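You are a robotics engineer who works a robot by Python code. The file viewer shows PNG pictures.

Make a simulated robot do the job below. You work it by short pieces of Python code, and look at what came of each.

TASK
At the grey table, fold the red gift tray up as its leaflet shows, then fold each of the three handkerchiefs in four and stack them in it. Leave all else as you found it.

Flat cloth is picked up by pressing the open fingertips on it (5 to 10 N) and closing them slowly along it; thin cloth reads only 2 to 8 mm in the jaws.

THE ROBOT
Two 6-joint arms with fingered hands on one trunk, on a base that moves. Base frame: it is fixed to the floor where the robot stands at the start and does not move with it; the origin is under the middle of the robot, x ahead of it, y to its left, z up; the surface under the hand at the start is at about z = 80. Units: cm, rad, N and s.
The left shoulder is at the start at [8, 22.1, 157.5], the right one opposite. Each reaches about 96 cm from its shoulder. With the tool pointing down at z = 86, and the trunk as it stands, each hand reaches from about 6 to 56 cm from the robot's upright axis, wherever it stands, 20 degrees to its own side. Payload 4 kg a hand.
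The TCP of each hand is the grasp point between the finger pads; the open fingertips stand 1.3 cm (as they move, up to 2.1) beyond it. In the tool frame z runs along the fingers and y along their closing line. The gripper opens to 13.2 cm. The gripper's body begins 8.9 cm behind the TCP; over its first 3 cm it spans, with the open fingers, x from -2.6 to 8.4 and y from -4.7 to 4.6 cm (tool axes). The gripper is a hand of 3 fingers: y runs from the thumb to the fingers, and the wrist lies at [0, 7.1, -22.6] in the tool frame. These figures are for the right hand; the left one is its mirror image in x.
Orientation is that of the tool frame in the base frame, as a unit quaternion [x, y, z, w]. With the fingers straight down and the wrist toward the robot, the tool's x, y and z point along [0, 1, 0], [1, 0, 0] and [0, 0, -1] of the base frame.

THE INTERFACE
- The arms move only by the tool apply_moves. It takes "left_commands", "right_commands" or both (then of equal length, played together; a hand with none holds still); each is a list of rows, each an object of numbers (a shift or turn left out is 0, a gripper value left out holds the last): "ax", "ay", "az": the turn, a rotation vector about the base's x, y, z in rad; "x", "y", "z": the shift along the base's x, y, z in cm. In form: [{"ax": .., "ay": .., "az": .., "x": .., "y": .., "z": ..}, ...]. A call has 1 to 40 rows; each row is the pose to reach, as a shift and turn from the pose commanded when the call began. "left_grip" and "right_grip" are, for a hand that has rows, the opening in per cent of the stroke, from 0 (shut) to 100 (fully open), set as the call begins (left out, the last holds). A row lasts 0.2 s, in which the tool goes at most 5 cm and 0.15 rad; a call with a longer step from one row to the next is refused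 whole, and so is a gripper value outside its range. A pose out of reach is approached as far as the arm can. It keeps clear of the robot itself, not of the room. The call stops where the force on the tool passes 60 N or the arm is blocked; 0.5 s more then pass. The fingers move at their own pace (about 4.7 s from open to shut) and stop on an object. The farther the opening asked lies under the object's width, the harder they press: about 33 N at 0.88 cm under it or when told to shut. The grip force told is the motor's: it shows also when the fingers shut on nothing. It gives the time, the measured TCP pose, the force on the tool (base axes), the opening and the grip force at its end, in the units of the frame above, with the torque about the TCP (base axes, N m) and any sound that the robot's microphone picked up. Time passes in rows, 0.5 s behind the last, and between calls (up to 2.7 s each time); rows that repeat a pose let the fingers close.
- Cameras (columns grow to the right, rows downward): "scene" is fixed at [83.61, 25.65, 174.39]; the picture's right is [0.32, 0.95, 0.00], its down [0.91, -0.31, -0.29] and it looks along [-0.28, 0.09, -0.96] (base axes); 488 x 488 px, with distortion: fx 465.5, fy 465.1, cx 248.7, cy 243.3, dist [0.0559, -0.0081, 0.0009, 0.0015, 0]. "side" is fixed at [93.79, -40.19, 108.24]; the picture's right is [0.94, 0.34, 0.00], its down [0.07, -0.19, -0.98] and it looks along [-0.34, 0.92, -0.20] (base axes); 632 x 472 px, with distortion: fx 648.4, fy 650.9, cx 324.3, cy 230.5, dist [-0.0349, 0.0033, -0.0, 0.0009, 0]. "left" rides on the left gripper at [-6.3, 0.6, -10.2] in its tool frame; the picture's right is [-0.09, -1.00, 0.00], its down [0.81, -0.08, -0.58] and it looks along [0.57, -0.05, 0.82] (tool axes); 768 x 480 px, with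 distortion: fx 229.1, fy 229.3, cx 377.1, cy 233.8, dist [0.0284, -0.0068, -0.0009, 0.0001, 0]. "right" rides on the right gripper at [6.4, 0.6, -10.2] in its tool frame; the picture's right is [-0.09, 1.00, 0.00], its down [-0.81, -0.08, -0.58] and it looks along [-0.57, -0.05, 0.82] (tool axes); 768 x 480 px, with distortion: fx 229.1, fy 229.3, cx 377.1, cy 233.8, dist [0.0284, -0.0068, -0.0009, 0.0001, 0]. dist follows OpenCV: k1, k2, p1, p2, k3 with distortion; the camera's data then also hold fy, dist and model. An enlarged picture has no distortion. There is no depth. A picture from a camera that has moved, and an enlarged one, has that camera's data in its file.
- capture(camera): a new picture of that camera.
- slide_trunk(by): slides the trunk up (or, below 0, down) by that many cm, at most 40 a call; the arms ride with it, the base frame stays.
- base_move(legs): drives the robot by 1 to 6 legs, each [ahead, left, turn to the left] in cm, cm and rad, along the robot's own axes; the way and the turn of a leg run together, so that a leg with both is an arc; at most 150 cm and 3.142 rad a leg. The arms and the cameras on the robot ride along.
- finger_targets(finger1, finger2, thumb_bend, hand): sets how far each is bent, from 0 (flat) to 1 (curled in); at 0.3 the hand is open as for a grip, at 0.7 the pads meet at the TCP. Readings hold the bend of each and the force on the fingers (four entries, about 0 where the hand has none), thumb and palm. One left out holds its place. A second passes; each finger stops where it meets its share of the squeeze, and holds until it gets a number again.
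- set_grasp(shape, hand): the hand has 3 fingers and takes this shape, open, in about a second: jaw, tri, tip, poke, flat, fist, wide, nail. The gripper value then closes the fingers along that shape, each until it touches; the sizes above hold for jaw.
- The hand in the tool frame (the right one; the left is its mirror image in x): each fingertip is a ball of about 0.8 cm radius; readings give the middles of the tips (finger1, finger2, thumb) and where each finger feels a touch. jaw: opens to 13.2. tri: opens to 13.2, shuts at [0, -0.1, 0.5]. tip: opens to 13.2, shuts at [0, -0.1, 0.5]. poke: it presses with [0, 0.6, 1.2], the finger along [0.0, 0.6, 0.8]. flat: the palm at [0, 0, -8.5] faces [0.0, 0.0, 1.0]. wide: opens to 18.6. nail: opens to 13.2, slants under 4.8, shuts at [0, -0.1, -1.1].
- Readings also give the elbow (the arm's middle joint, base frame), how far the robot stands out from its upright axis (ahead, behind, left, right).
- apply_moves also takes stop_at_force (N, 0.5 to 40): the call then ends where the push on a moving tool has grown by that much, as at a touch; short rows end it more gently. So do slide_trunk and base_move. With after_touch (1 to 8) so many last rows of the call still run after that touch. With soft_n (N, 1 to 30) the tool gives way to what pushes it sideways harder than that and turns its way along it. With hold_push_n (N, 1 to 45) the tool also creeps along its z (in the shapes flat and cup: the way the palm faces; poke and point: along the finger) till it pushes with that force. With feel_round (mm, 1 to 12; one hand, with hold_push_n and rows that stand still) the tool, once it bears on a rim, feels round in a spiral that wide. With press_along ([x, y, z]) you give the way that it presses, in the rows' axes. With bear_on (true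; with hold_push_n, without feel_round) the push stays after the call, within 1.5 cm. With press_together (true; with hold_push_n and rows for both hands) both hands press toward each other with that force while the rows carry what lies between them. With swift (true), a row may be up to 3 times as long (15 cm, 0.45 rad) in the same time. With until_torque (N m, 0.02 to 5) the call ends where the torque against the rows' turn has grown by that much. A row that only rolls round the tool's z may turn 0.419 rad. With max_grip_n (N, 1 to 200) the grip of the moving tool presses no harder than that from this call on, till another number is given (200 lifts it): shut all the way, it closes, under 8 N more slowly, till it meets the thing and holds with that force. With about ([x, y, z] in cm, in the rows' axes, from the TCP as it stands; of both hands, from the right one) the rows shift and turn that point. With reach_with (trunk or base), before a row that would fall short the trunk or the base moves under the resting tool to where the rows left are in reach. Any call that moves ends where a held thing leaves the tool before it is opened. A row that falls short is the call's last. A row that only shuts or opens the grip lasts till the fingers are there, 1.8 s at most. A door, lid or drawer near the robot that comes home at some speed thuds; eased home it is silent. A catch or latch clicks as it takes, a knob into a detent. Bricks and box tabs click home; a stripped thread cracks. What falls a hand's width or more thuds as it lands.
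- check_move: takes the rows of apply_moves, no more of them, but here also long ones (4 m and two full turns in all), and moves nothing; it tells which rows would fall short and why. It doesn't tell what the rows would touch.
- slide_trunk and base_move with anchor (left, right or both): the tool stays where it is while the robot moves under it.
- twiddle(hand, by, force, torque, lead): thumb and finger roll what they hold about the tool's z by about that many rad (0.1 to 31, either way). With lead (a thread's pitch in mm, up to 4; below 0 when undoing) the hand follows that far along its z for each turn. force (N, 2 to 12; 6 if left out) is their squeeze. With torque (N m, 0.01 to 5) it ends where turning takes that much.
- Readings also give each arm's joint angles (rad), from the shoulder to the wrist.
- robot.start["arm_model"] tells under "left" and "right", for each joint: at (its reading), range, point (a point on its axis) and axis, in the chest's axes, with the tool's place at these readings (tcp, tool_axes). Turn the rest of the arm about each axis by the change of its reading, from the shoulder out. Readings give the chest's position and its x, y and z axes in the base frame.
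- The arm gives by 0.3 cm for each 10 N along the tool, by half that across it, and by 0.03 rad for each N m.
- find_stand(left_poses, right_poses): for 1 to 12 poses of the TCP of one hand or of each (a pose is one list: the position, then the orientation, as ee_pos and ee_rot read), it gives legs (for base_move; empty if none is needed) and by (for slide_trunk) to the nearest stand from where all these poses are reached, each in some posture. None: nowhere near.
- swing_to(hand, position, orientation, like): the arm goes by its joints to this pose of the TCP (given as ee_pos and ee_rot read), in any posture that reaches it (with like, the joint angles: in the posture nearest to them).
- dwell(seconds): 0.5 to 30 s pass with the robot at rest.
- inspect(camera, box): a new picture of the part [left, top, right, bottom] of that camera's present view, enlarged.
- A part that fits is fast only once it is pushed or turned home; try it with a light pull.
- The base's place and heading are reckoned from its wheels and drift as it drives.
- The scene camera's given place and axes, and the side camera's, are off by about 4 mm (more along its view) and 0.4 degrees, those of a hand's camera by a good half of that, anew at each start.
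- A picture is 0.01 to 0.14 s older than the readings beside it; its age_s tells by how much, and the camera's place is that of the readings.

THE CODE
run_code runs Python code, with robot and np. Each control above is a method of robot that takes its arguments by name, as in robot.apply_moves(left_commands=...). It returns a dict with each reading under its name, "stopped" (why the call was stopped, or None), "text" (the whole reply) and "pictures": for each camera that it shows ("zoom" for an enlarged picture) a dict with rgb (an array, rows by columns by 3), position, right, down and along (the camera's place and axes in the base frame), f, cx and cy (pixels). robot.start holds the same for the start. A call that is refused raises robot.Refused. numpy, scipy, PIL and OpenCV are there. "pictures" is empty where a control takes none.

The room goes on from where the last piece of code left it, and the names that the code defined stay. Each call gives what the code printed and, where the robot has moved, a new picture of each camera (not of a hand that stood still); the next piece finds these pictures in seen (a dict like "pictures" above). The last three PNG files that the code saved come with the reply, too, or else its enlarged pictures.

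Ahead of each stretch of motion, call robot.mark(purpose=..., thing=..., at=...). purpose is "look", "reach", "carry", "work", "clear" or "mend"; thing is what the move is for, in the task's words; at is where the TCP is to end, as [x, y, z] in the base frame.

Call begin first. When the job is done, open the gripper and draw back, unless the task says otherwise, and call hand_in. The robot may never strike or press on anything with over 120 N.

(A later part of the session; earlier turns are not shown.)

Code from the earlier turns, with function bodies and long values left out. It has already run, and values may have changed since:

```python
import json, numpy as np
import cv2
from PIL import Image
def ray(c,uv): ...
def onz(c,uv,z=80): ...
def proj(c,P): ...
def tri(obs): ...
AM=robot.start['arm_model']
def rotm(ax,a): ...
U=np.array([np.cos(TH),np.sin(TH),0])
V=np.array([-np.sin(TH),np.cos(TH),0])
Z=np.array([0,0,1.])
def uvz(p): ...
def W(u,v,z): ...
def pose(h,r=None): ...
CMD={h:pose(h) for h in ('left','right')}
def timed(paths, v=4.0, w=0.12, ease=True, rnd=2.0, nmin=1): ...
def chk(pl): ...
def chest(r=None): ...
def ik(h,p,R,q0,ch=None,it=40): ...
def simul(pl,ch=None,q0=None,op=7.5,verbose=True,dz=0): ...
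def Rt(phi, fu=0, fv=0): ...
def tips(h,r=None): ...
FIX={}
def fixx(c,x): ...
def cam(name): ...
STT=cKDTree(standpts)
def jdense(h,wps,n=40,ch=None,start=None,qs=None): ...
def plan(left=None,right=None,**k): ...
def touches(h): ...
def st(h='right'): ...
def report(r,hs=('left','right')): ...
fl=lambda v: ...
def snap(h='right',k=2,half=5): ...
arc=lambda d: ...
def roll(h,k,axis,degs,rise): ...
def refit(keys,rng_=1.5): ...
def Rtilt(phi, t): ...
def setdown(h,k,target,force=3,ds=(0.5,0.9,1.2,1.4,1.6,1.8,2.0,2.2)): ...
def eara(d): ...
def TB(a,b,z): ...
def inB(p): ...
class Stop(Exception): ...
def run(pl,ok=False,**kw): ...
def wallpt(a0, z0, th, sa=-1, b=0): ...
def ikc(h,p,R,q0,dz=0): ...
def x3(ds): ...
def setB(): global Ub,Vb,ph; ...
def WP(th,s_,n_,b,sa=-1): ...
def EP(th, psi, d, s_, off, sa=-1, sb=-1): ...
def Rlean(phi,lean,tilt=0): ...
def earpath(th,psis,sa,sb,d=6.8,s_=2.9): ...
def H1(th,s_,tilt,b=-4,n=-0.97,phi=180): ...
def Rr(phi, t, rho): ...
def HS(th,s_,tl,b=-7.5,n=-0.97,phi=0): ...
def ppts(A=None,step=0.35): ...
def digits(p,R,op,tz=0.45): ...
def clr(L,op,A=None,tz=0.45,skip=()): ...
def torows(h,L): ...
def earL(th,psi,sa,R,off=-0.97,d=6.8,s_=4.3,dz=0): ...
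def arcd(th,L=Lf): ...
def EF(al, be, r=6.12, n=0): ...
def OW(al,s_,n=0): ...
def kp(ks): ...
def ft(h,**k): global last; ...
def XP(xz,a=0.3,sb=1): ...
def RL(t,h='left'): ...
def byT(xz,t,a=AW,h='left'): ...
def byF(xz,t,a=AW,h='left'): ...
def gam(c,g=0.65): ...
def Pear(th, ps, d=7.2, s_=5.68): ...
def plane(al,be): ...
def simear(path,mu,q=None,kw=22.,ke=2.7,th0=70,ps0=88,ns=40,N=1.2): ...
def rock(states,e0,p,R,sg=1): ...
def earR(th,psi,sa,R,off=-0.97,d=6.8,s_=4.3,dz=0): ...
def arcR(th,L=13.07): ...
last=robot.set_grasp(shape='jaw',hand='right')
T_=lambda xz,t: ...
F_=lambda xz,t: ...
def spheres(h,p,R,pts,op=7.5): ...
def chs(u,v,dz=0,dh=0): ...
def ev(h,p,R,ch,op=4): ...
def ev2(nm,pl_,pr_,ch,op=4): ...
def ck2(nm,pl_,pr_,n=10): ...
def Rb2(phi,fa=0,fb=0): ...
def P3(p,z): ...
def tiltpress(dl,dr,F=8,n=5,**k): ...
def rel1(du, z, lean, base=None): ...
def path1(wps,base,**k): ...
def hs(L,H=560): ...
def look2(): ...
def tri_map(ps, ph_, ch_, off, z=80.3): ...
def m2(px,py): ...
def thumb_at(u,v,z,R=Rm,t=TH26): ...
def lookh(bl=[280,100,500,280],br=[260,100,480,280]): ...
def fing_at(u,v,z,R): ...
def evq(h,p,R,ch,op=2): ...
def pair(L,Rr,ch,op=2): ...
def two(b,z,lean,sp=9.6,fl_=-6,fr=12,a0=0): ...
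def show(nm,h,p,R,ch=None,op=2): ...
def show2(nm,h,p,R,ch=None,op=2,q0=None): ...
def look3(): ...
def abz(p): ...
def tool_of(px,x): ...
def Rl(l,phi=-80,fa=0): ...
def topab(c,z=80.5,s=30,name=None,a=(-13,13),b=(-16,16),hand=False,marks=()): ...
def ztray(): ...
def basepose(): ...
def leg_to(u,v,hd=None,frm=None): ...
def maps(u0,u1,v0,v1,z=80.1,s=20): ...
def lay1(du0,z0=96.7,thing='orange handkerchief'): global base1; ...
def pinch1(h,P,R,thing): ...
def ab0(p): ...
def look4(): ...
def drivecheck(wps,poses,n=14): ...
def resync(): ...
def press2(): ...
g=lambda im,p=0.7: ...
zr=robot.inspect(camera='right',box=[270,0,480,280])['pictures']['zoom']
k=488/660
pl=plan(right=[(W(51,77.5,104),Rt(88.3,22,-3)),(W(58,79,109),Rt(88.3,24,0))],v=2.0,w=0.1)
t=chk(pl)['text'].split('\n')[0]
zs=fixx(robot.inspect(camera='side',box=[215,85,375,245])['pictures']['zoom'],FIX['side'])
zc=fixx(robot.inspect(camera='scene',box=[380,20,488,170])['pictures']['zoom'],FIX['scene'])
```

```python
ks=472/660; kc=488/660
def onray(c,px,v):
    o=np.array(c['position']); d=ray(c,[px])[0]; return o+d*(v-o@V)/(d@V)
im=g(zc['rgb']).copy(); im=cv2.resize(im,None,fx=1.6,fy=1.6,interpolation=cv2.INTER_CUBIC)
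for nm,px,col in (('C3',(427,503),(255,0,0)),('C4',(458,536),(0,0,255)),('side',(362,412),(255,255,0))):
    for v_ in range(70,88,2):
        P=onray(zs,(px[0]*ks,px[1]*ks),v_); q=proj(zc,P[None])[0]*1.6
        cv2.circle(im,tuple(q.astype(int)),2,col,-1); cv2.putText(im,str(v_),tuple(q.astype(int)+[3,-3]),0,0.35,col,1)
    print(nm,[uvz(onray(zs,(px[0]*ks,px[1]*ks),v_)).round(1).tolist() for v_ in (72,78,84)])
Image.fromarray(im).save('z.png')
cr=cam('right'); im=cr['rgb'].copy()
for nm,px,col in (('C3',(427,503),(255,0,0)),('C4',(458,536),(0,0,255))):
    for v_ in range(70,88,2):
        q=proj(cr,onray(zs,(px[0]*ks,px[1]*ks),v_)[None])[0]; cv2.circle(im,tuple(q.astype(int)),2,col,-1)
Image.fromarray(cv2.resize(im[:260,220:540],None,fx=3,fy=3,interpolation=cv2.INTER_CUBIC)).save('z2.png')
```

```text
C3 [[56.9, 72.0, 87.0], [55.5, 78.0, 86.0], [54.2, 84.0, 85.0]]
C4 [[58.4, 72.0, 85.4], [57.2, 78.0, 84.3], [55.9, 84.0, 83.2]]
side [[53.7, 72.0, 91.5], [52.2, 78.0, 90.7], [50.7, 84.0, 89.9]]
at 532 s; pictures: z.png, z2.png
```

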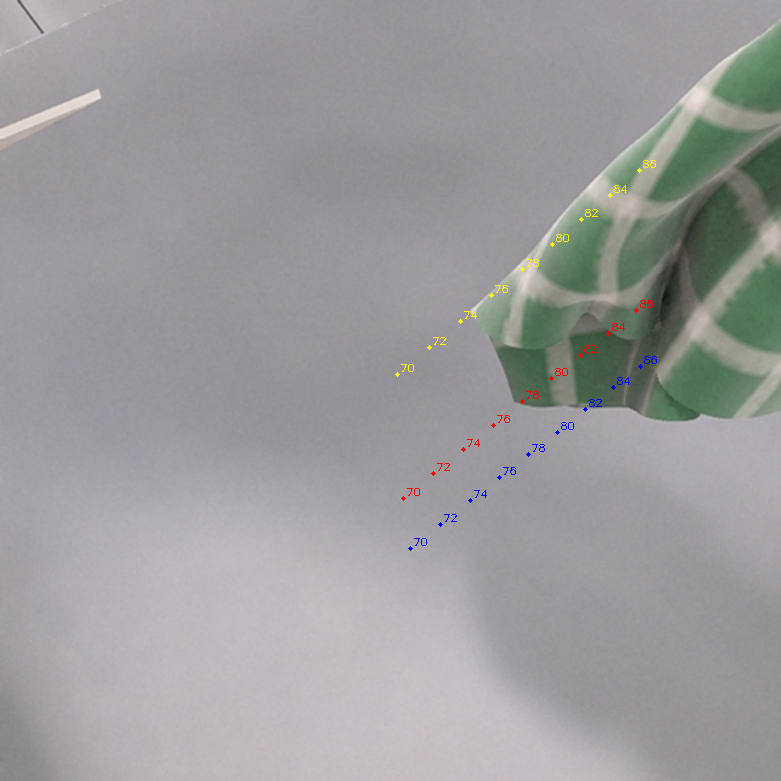

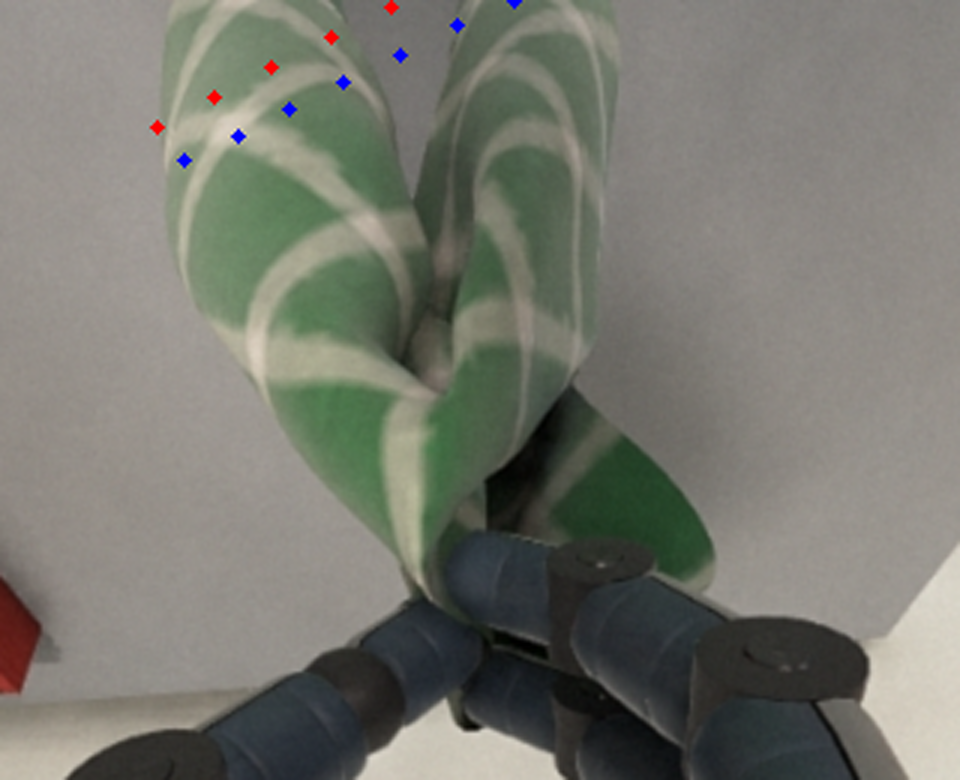

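```python
def cfg(h,p,R,q0=None,ch=None,op=3):
    ch=ch or chest(); q,e,mg,pts=ik(h,p,R,np.array(last[h+'_joint angles']) if q0 is None else q0,ch); C,rr=spheres(h,p,R,pts,op)
    return dict(q=q,e=e,mg=mg.min(),j=mg.argmin(),cl=(STT.query(C)[0]-rr).min(),tb=np.min((C[:,2]-rr-80)[C@U+rr>26]),C=C,r=rr)
def two_(nm,L,Rr,ql=None,qr=None):
    a=cfg('left',*L,ql); b=cfg('right',*Rr,qr); aa=(np.linalg.norm(a['C'][:,None]-b['C'][None],axis=2)-a['r'][:,None]-b['r'][None]).min()
    print(nm,' | '.join('e%.2f mg %.2f(j%d) cl %.0f tb %.0f q%s'%(x['e'],x['mg'],x['j'],x['cl'],x['tb'],x['q'].round(1)) for x in (a,b)),'aa %.1f'%aa); return a['q'],b['q']
ql=np.array([0,0,0,1.3,0.3,0.5,1.5]); 
for zr_,fu in ((119.5,36),(116,33)):
    Rh_=(W(58,79,zr_),Rt(88.3,fu)); zc_=zr_-25.4+2.8
    for f in (70,80,90):
        two_('pre z%g f%g'%(zr_,f),(W(49,82.2,zc_),Rt(90,f)),Rh_,ql); two_('grasp',(W(56,82.2,zc_),Rt(90,f)),Rh_,ql)
print(np.round(Rt(90,90).T@np.c_[U,V,Z],2))
```

```text
pre z119.5 f70 e0.00 mg -0.25(j6) cl 20 tb 15 q[-0.5 -0.3  0.   1.5 -1.5  0.2  3.3] | e0.00 mg 0.11(j5) cl 25 tb 38 q[-0.6  0.5  0.   1.7 -1.  -1.9 -1.2] aa 14.1
grasp e0.00 mg -0.31(j6) cl 21 tb 15 q[-0.4 -0.1  0.   1.4 -1.6  0.3  3.3] | e0.00 mg 0.11(j5) cl 25 tb 38 q[-0.6  0.5  0.   1.7 -1.  -1.9 -1.2] aa 11.7
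pre z119.5 f80 e0.00 mg 0.75(j6) cl 20 tb 14 q[-0.5 -0.2  0.   1.4 -0.6  0.3  2.3] | e0.00 mg 0.11(j5) cl 25 tb 38 q[-0.6  0.5  0.   1.7 -1.  -1.9 -1.2] aa 16.0
grasp e0.00 mg 0.52(j6) cl 21 tb 14 q[-0.4 -0.1  0.   1.2 -0.8  0.4  2.5] | e0.00 mg 0.11(j5) cl 25 tb 38 q[-0.6  0.5  0.   1.7 -1.  -1.9 -1.2] aa 14.0
pre z119.5 f90 e0.00 mg 0.98(j1) cl 20 tb 12 q[-0.5 -0.2  0.   1.2 -0.3  0.6  1.9] | e0.00 mg 0.11(j5) cl 25 tb 38 q[-0.6  0.5  0.   1.7 -1.  -1.9 -1.2] aa 18.2
grasp e0.00 mg 0.97(j6) cl 21 tb 12 q[-0.4 -0.   0.   1.  -0.5  0.6  2. ] | e0.00 mg 0.11(j5) cl 25 tb 38 q[-0.6  0.5  0.   1.7 -1.  -1.9 -1.2] aa 16.2
pre z116 f70 e0.00 mg 0.20(j6) cl 21 tb 11 q[-0.5 -0.2  0.   1.4 -1.   0.2  2.8] | e0.00 mg 0.13(j5) cl 23 tb 34 q[-0.6  0.4  0.   1.6 -0.9 -1.9 -1.2] aa 14.7
grasp e0.00 mg 0.04(j6) cl 21 tb 11 q[-0.4 -0.   0.   1.2 -1.2  0.3  3. ] | e0.00 mg 0.13(j5) cl 23 tb 34 q[-0.6  0.4  0.   1.6 -0.9 -1.9 -1.2] aa 11.7
pre z116 f80 e0.00 mg 0.90(j6) cl 20 tb 11 q[-0.5 -0.2  0.   1.2 -0.4  0.4  2.1] | e0.00 mg 0.13(j5) cl 23 tb 34 q[-0.6  0.4  0.   1.6 -0.9 -1.9 -1.2] aa 16.7
grasp e0.00 mg 0.72(j6) cl 21 tb 11 q[-0.4 -0.   0.   1.1 -0.7  0.5  2.3] | e0.00 mg 0.13(j5) cl 23 tb 34 q[-0.6  0.4  0.   1.6 -0.9 -1.9 -1.2] aa 14.0
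pre z116 f90 e0.00 mg 0.98(j3) cl 20 tb 8 q[-0.5 -0.1  0.   1.  -0.3  0.7  1.8] | e0.00 mg 0.13(j5) cl 23 tb 34 q[-0.6  0.4  0.   1.6 -0.9 -1.9 -1.2] aa 18.8
grasp e0.00 mg 0.76(j3) cl 21 tb 8 q[-0.4  0.1  0.   0.8 -0.4  0.7  1.9] | e0.00 mg 0.13(j5) cl 23 tb 34 q[-0.6  0.4  0.   1.6 -0.9 -1.9 -1.2] aa 16.2
[[-0.   -0.04 -1.  ]
 [-0.02  1.   -0.04]
 [ 1.    0.02 -0.  ]]
at 532 s; pictures: none, as the robot has not moved
```

```python
RLg=Rt(88,88)
pre=(W(48,82.6,96.8),RLg); qpre=cfg('left',*pre,ql)['q']; print(qpre)
pl=plan(left=[(pre[0],pre[1],qpre)],right=[(W(58,79,119.5),Rt(88.3,36))],v=3.0,w=0.13,rnd=0)
o=simul(pl,op=3); t=chk(pl)['text'].split('\n')[0]; print(t)
print([uvz(p).round(0).tolist() for p,R in pl['left']])
```

```text
[-0.48 -0.22  0.    1.29 -0.35  0.49  1.91]
Traceback (most recent call last):
  File "code235", line 3, in <module>
    pl=plan(left=[(pre[0],pre[1],qpre)],right=[(W(58,79,119.5),Rt(88.3,36))],v=3.0,w=0.13,rnd=0)
  File "code26", line 22, in plan
    return timed({h:jdense(h,w,n=N//len(w)) for h,w in ws.items()},**k)
                    ~~~~~~^^^^^^^^^^^^^^^^^
  File "code26", line 7, in jdense
    if mode=='l':
       ^^^^^^^^^
ValueError: The truth value of an array with more than one element is ambiguous. Use a.any() or a.all()
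at 532 s; pictures: none, as the robot has not moved
```

```python
pl=plan(left=[(pre[0],pre[1],qpre.tolist())],right=[(W(58,79,119.5),Rt(88.3,36))],v=3.0,w=0.13,rnd=0)
o=simul(pl,op=3); t=chk(pl)['text'].split('\n')[0]; print(t)
print([uvz(p).round(0).tolist() for p,R in pl['left']])
```

```text
left n 19 ikerr 0.000 margin 0.16 (j5 row 0) stand 20.7 (row 18) wall 48.8 q [-0.48 -0.22  0.    1.29 -0.35  0.49  1.91]
right n 19 ikerr 0.000 margin 0.11 (j5 row 18) stand 20.6 (row 0) wall 42.9 q [-0.64  0.45  0.    1.69 -0.96 -1.9  -1.19]
arm-arm 16.3 (row 11)
every row is in reach
[[39.0, 104.0, 92.0], [41.0, 105.0, 92.0], [43.0, 105.0, 91.0], [45.0, 105.0, 91.0], [47.0, 105.0, 91.0], [48.0, 104.0, 91.0], [49.0, 104.0, 92.0], [51.0, 103.0, 92.0], [51.0, 101.0, 93.0], [52.0, 100.0, 93.0], [52.0, 98.0, 94.0], [52.0, 96.0, 94.0], [52.0, 94.0, 95.0], [52.0, 92.0, 95.0], [51.0, 90.0, 96.0], [51.0, 88.0, 96.0], [50.0, 85.0, 96.0], [49.0, 84.0, 97.0], [48.0, 83.0, 97.0]]
at 532 s; pictures: scene, side
```

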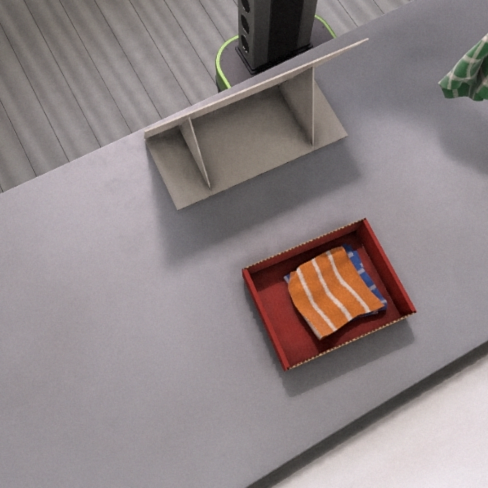

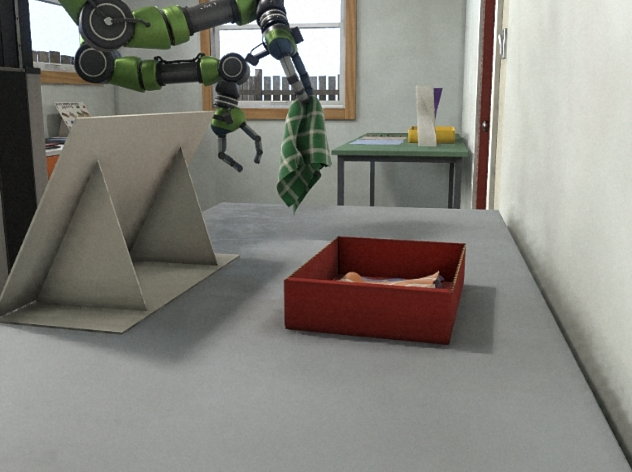

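```python
robot.mark(purpose='mend',thing='green handkerchief',at=pre[0].tolist())
r=run(pl,ok=True,left_grip=28); print(last['left_joint angles'])
zs=fixx(robot.inspect(camera='side',box=[200,40,380,200])['pictures']['zoom'],FIX['side']); zl=robot.inspect(camera='left',box=[250,40,510,300])['pictures']['zoom']
Image.fromarray(np.hstack([np.vstack([g(zs['rgb']),np.zeros((8,632,3),np.uint8)]),g(zl['rgb'],0.85)])).save('z.png')
```

```text
t 536.8 stopped: 
left uvz [48.   82.71 96.75] F(uvz) [ 1.75 -1.02  0.1 ] open 3.76 gf 0.2 ff [0.0, 0.0, 0.1, 0.0, 0.0, 0.0] dev [-0.    0.11 -0.05]
right uvz [ 58.02  79.03 119.52] F(uvz) [ 0.75 -0.34  1.  ] open 0.0 gf 15.0 ff [0.0, 0.0, 0.0, 0.0, 0.1, 0.0] dev [0.02 0.03 0.02]
   stops so far : 1, the hardest at 71 N
[-0.483, -0.211, 0.0, 1.272, -0.342, 0.508, 1.89]
at 537 s; pictures: scene, right, left, side, z.png
```

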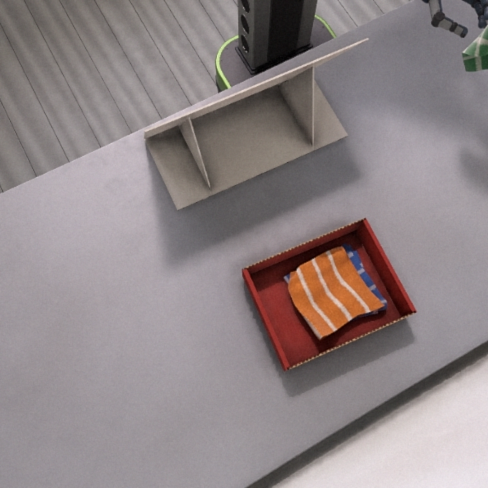

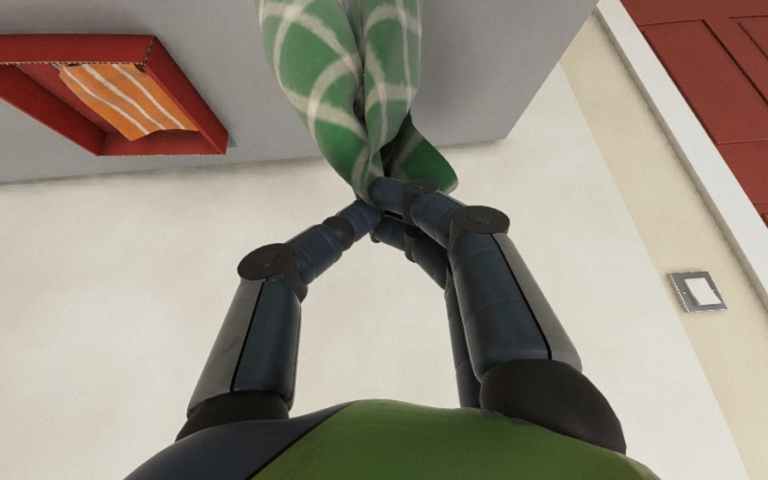

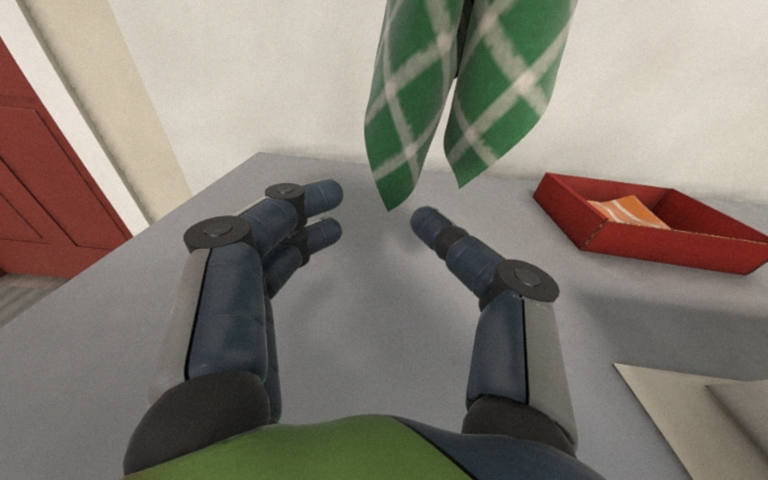

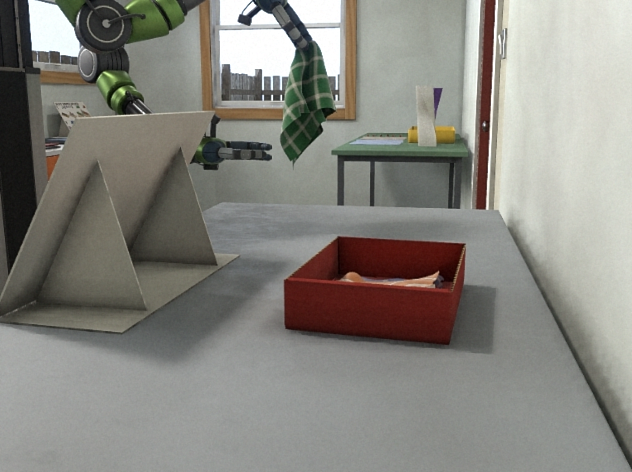

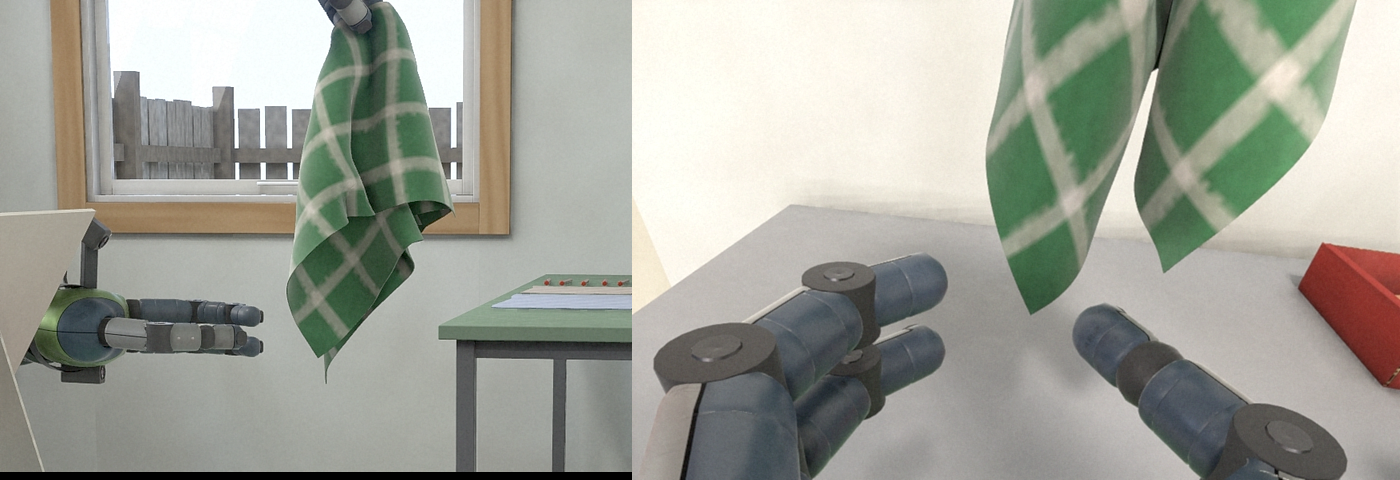

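```python
import inspect as _i
cL=cam('left'); cS=cam('side'); cC=cam('scene'); cR=cam('right')
Image.fromarray(cL['rgb']).resize((1536,960),Image.LANCZOS).save('a.png')
z=robot.inspect(camera='side',box=[220,30,380,230])['pictures']['zoom']; Image.fromarray(z['rgb']).save('b.png')
Image.fromarray(hs([cC['rgb'],cS['rgb']],600)).save('c.png')
p,e=tri([(cL,(388,211)),(cS,(294,168))]); print(uvz(p),e)
p,e=tri([(cL,(459,188)),(cS,(291,161))]); print(uvz(p),e)
```

```text
[55.2  81.77 93.57] [0.40625037432941663, 0.4062503743294209]
[55.96 76.03 95.77] [0.2395880021609133, 0.23958800216091994]
at 541 s; pictures: a.png, b.png, c.png
```

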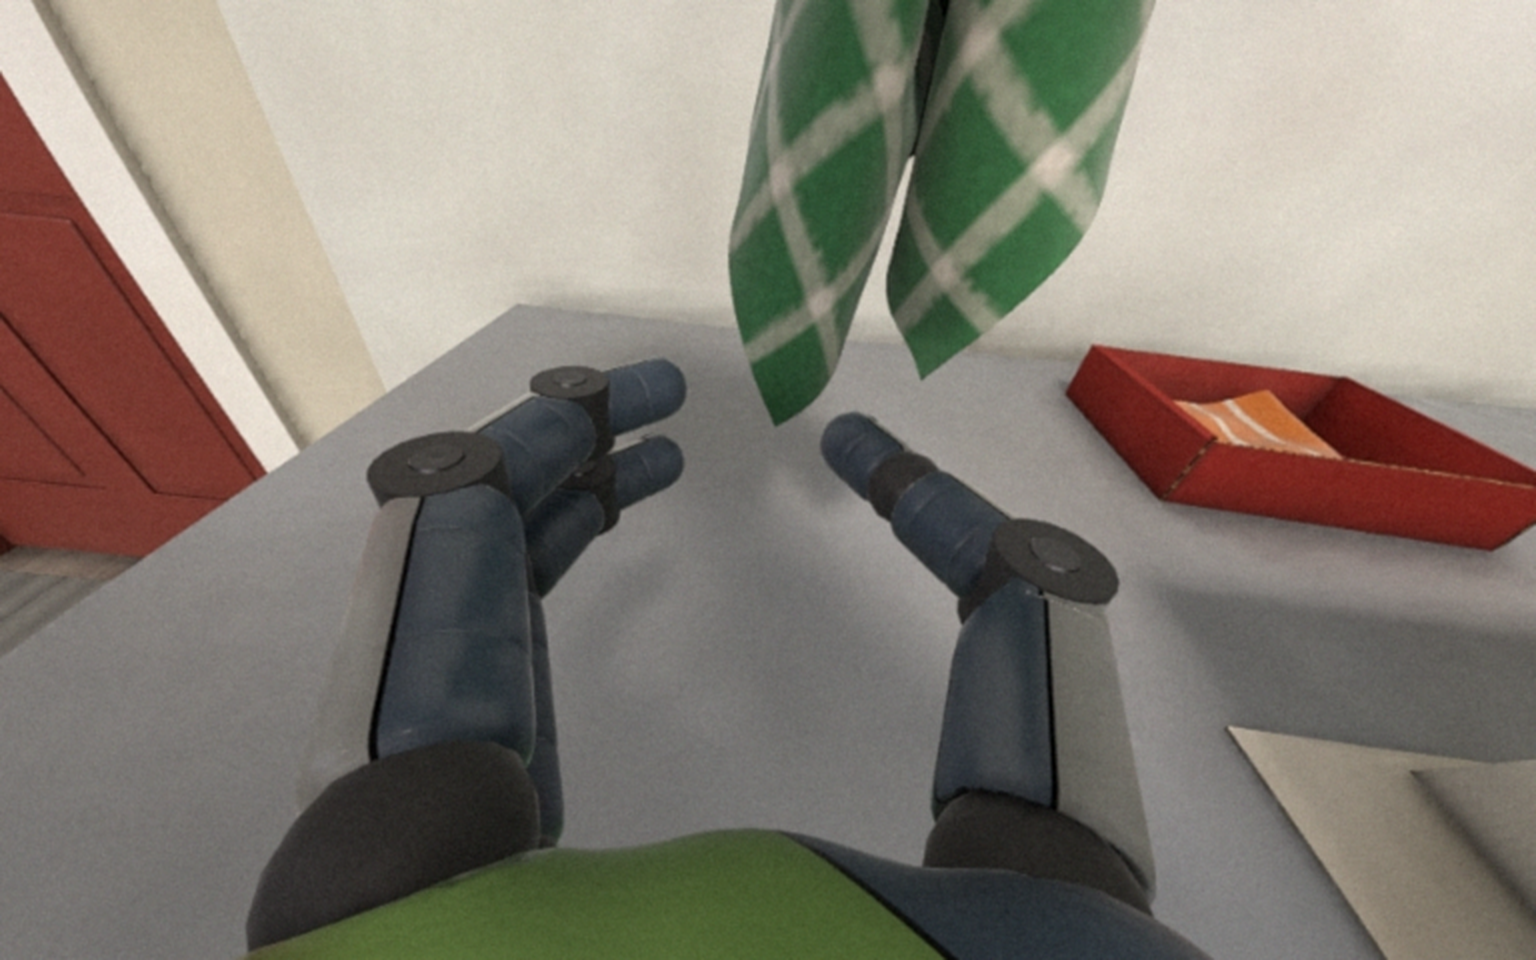

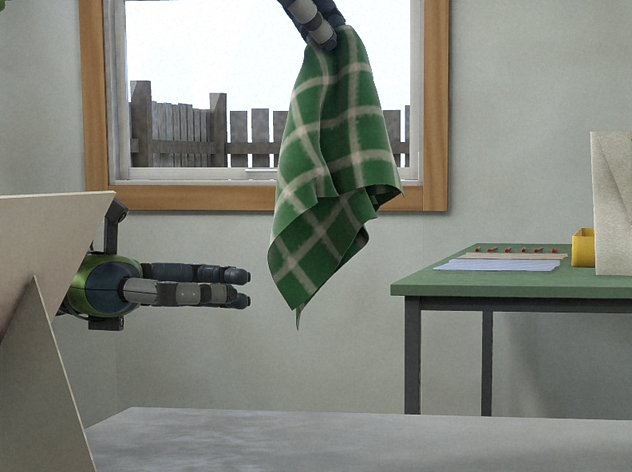

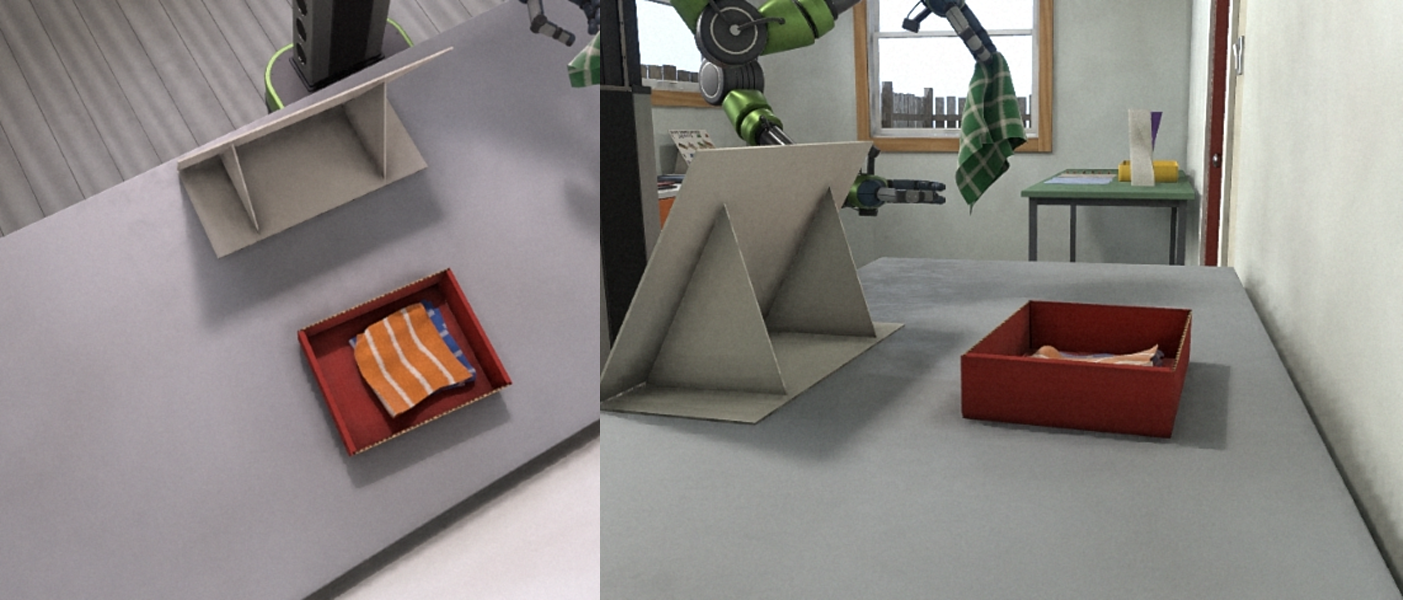

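```python
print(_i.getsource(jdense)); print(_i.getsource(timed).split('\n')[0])
z=robot.inspect(camera='side',box=[265,125,335,178])['pictures']['zoom']; Image.fromarray(g(z['rgb'])).save('b.png')
z2=robot.inspect(camera='scene',box=[418,0,488,90])['pictures']['zoom']; Image.fromarray(g(z2['rgb'])).save('c.png')
C4=W(55.2,81.77,93.57); nrm=W(0.98,0.21,0)
def onpl(c,px,p0,n):
    o=np.array(c['position']); d=ray(c,[px])[0]; return o+d*((p0-o)@n)/(d@n)
for px in [(775,425),(748,360),(728,262),(828,385),(845,335),(880,235),(912,155),(790,360)]:
    print(px,uvz(onpl(cL,np.array(px)/2,C4,nrm)).round(1))
q=None
for yaw in (0,-20,-40,-50,-60):
    Rg=rotm(Z,np.radians(yaw))@RLg
    q,_=two_('yaw %d'%yaw,(W(55.2,81.9,96.3),Rg),CMD['right'],q)
```

```text
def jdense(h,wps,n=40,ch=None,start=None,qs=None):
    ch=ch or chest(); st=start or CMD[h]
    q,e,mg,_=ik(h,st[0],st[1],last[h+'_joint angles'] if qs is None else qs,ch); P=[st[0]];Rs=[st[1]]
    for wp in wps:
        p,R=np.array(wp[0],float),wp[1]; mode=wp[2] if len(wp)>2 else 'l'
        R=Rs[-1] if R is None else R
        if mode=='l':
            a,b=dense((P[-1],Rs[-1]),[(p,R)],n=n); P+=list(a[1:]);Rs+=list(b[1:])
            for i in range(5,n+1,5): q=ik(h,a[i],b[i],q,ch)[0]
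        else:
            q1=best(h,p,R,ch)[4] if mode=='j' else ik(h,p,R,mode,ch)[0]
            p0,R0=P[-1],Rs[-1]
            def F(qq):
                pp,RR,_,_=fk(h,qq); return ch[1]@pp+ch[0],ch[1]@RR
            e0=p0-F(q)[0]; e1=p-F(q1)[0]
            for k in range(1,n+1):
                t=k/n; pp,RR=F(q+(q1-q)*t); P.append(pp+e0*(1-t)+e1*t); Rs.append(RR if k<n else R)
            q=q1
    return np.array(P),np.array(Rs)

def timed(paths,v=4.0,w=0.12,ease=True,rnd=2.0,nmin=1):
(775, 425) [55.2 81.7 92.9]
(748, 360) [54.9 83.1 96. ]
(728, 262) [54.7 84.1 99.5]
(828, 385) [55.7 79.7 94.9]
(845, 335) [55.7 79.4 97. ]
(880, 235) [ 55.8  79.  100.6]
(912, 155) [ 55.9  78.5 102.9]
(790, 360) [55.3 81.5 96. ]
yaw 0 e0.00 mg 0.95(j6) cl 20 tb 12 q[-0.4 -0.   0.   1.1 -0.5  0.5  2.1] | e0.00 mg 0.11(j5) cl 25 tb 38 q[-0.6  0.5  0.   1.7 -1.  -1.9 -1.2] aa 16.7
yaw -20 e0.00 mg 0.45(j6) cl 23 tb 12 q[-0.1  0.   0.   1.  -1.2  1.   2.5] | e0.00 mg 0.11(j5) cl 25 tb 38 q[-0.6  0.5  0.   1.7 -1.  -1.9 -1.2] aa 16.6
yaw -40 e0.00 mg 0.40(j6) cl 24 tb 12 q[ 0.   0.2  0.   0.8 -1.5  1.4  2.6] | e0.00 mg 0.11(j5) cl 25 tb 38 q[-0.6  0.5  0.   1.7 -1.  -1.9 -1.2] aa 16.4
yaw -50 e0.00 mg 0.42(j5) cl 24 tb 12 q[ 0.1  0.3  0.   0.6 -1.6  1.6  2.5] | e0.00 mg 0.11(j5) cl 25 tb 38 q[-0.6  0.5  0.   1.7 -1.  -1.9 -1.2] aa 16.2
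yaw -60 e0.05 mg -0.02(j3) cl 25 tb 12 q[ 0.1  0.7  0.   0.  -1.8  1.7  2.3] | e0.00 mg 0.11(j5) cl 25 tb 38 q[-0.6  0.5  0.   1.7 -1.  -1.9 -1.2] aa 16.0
at 541 s; pictures: b.png, c.png
```

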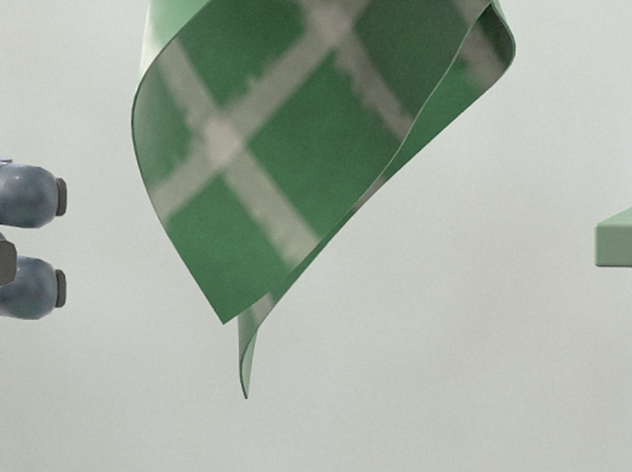

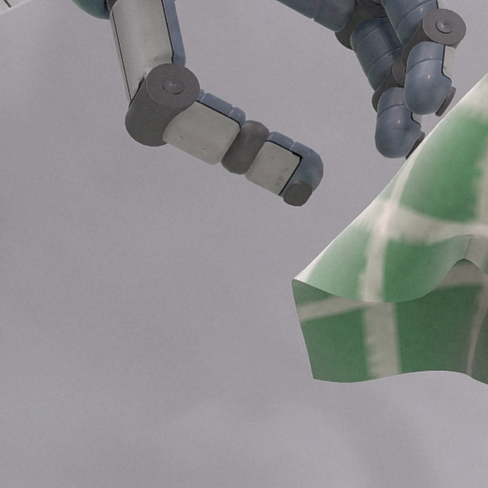

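```python
Rg=rotm(Z,np.radians(-40))@RLg
pg=W(55.1,81.4,95.9); zt=Rg[:,2]
pl=plan(left=[(pg-5.0*zt,rotm(Z,np.radians(-36))@RLg),(pg-3*zt,Rg),(pg,Rg)],v=1.6,w=0.12,rnd=1.0)
o=simul(pl,op=3); t=chk(pl)['text'].split('\n')[0]; print(t); assert t.startswith('every')
robot.mark(purpose='mend',thing='green handkerchief',at=pg.tolist())
r=run(pl,left_grip=32); st('left')
cL=cam('left'); Image.fromarray(g(robot.inspect(camera='left',box=[260,100,500,300])['pictures']['zoom']['rgb'],0.8)).save('a.png')
z=robot.inspect(camera='side',box=[255,115,345,183])['pictures']['zoom']; Image.fromarray(g(z['rgb'])).save('b.png')
```

```text
left n 10 ikerr 0.000 margin 0.36 (j6 row 5) stand 21.1 (row 0) wall 44.8 q [ 0.03  0.2   0.    0.79 -1.49  1.4   2.58]
arm-arm 16.6 (row 9)
every row is in reach
t 543.8 stopped: 
left uvz [55.09 81.49 95.88] F(uvz) [ 1.97 -1.47 -0.2 ] open 4.31 gf 0.1 ff [0.1, 0.0, 0.0, 0.0, 0.1, 0.0] dev [-0.01  0.09 -0.02]
   stops so far : 1, the hardest at 71 N
   tips [[57.37, 83.41, 97.04], [57.26, 83.47, 94.62], [53.44, 78.8, 95.9]] touch [] other F [ 0.77 -0.24  0.9 ]
at 545 s; pictures: scene, left, side, a.png, b.png
```

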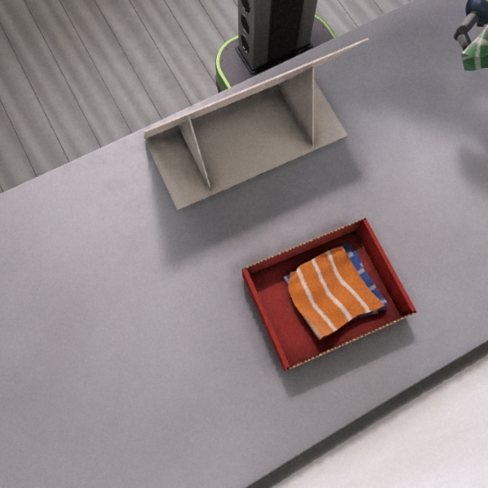

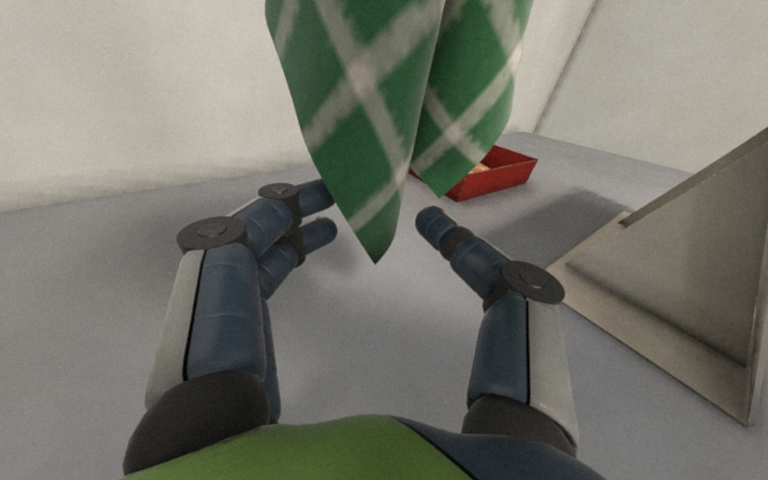

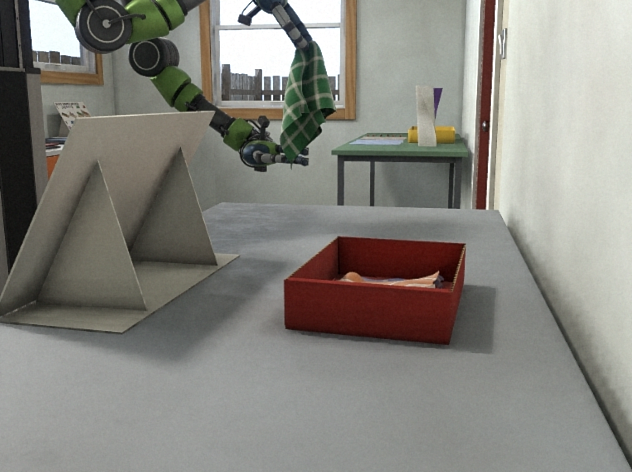

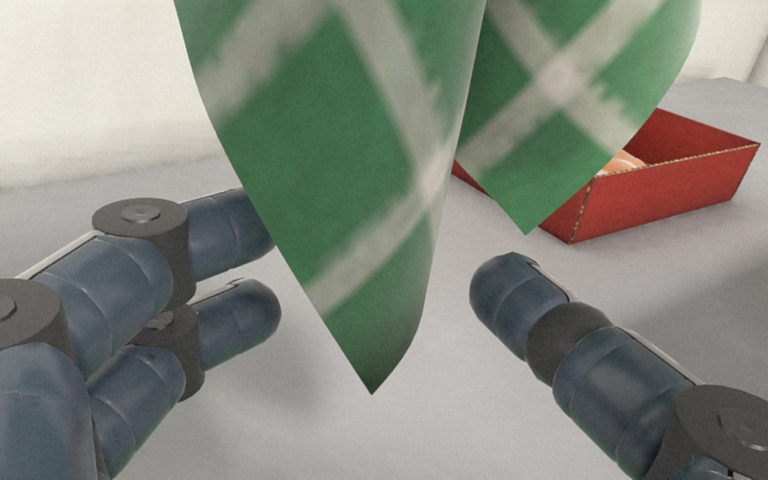

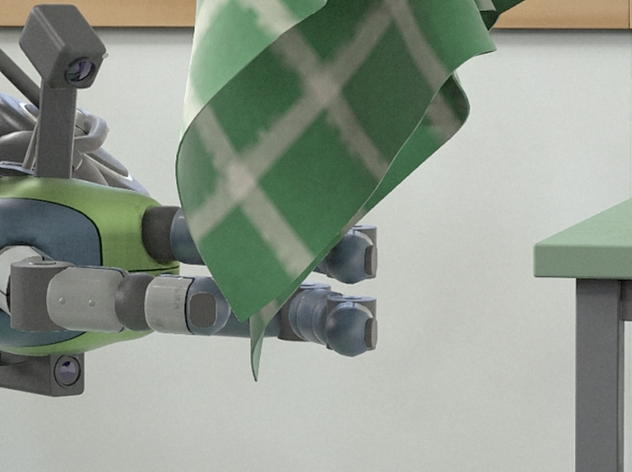

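```python
zf=fixx(z,FIX['side']) if 'side' in FIX else z
p,e=tri([(cL,(376,263)),(zf,(256,381))]); P_,R_=pose('left'); print(uvz(p),e,((p-P_)@R_).round(2))
for a,b in [((390,243),(253,345)),((393,215),(275,312)),((395,200),(300,285))]:
    p,e=tri([(cL,a),(zf,b)]); print(uvz(p).round(1),np.round(e,2),((p-P_)@R_).round(2))
print(proj(cL,[P_,P_+0.5*R_[:,2]]))
print(proj(zf,tips('left')))
```

```text
[54.69 81.8  93.44] [0.14145277018646155, 0.14145277018646452] [ 2.46 -0.01 -0.44]
[54.7 81.  94.6] [0.22 0.22] [ 1.27 -0.64  0.09]
[55.7 80.1 95.7] [0.23 0.23] [ 0.15 -0.74  1.32]
[56.4 79.6 96.4] [0.46 0.46] [-0.59 -0.69  2.21]
[[378.29 220.71]
 [378.25 215.85]]
[[344.51 264.2 ]
 [342.53 341.2 ]
 [189.42 313.03]]
at 545 s; pictures: none, as the robot has not moved
```

```python
pg2=pg+0.5*Z-0.2*Rg[:,2]-0.2*Rg[:,1]
robot.mark(purpose='mend',thing='green handkerchief',at=pg2.tolist())
r=run({'left':[((pg+pg2)/2,Rg)]+[(pg2,Rg)]*7},left_grip=0,max_grip_n=15); st('left')
Image.fromarray(g(robot.inspect(camera='left',box=[260,100,500,300])['pictures']['zoom']['rgb'],0.8)).save('a.png')
z=robot.inspect(camera='side',box=[255,115,345,183])['pictures']['zoom']; Image.fromarray(g(z['rgb'])).save('b.png')
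```

```text
t 546.9 stopped: 
left uvz [54.84 81.5  96.37] F(uvz) [ 1.82 -1.75  0.1 ] open 0.0 gf 0.1 ff [0.1, 0.0, 0.0, 0.0, 0.0, 0.1] dev [ 0.02  0.13 -0.04]
   stops so far : 1, the hardest at 71 N
   tips [[55.93, 81.84, 97.55], [55.75, 81.83, 95.11], [54.95, 80.82, 96.38]] touch [] other F [ 0.73 -0.44  0.9 ]
at 547 s; pictures: scene, left, side, a.png, b.png
```

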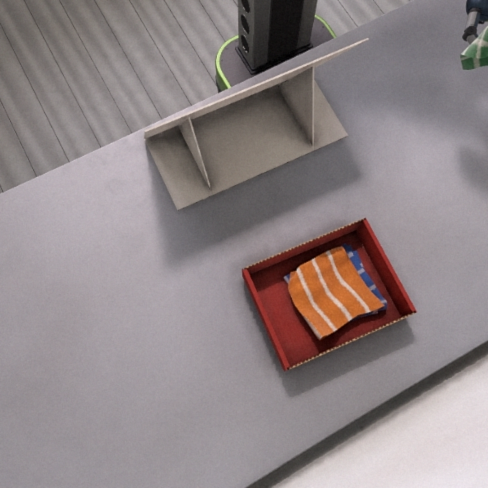

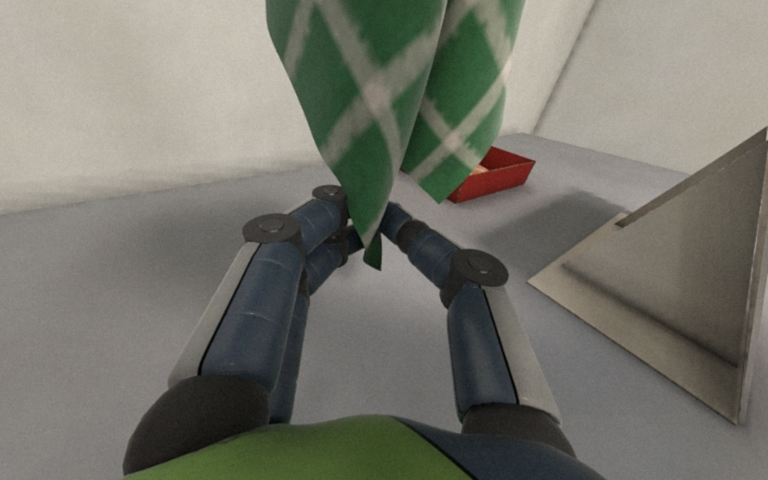

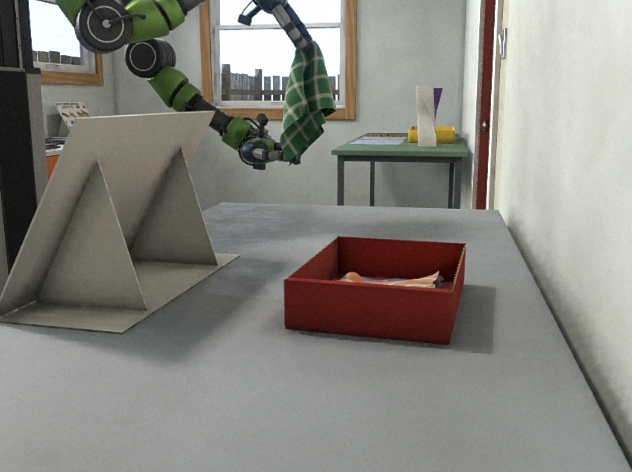

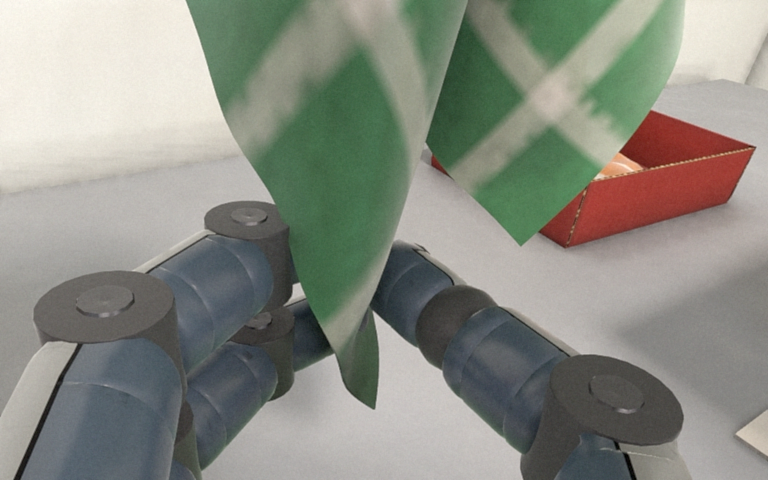

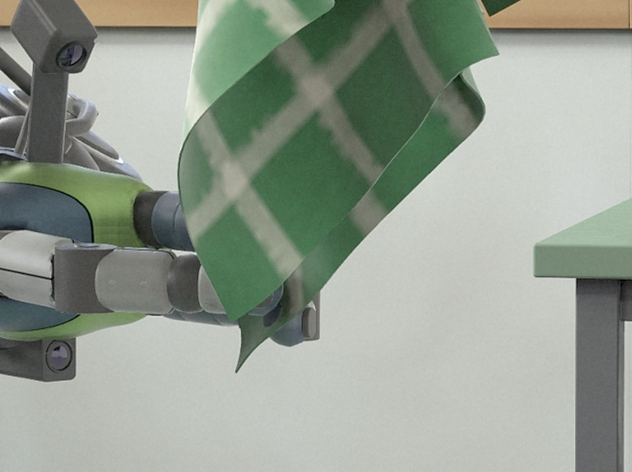

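```python
r=robot.dwell(seconds=0.5); last=r; report(r,['left','right']); st('left'); st('right')
ql=None;qr=None
print(uvz(CMD['left'][0]),uvz(CMD['right'][0]))
for nm,L,Rr in [('a',(W(53,90,112),rotm(Z,np.radians(-35))@Rt(0,70)),(W(56,72,112),Rt(88.3,36))),
                ('b',(W(52,90,114),rotm(Z,np.radians(-20))@Rt(0,70)),(W(56,71,108),Rt(88.3,36))),
                ('c',(W(50,90,122),rotm(Z,np.radians(-20))@Rt(0,70)),(W(56,68,108),Rt(88.3,36))),
                ('d',(W(50,90,122),rotm(Z,np.radians(0))@Rt(0,70)),(W(56,68,108),Rt(88.3,36)))]:
    ql,qr=two_(nm,L,Rr,ql,qr)
print(AM['left']['range'],AM['right']['range'])
```

```text
t 550.8 stopped: 
left uvz [54.84 81.5  96.37] F(uvz) [ 2.17 -1.5   0.  ] open 0.0 gf 15.1 ff [0.0, 0.1, 0.1, 0.0, 0.0, 0.1] dev [ 0.02  0.13 -0.04]
right uvz [ 58.02  79.04 119.52] F(uvz) [ 0.93 -0.47  0.9 ] open 0.0 gf 14.9 ff [0.0, 0.1, 0.0, 0.0, 0.0, 0.1] dev [0.02 0.04 0.02]
   stops so far : 1, the hardest at 71 N
   tips [[55.71, 81.51, 97.62], [55.63, 81.51, 95.13], [54.98, 80.87, 96.33]] touch [] other F [ 0.93 -0.47  0.9 ]
   tips [[57.31, 79.5, 118.47], [59.26, 79.55, 119.83], [58.25, 78.46, 119.2]] touch [] other F [ 2.17 -1.5   0.  ]
[54.82 81.37 96.41] [ 58.   79.  119.5]
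a e0.00 mg 0.04(j4) cl 33 tb 28 q[ 0.  -0.1  0.   2.1 -2.8  1.5  2.6] | e0.00 mg 0.26(j5) cl 15 tb 30 q[-0.5  0.2  0.   1.8 -0.9 -1.8 -1.1] aa 10.4
b e0.00 mg -0.15(j4) cl 31 tb 30 q[-0.1 -0.2  0.   2.2 -3.   1.5  3. ] | e0.00 mg 0.34(j5) cl 12 tb 26 q[-0.5  0.2  0.   1.7 -0.9 -1.7 -1.1] aa 5.6
c e0.00 mg -0.16(j4) cl 35 tb 38 q[-0.1 -0.1  0.   2.4 -3.   1.7  3. ] | e0.00 mg 0.37(j5) cl 10 tb 26 q[-0.5  0.2  0.   1.7 -0.9 -1.6 -1.1] aa 6.2
d e0.00 mg -0.47(j6) cl 32 tb 38 q[-0.4 -0.1  0.   2.4 -3.3  1.8  3.5] | e0.00 mg 0.37(j5) cl 10 tb 26 q[-0.5  0.2  0.   1.7 -0.9 -1.6 -1.1] aa 2.0
[[-1.8675, 1.8675], [-1.15192, 2.16421], [0.0, 0.0], [0.03491, 2.56563], [-2.86234, 2.86234], [-2.00713, 2.00713], [-3.00197, 3.00197]] [[-1.8675, 1.8675], [-1.15192, 2.16421], [0.0, 0.0], [0.03491, 2.56563], [-2.86234, 2.86234], [-2.00713, 2.00713], [-3.00197, 3.00197]]
at 551 s; pictures: scene, side
```

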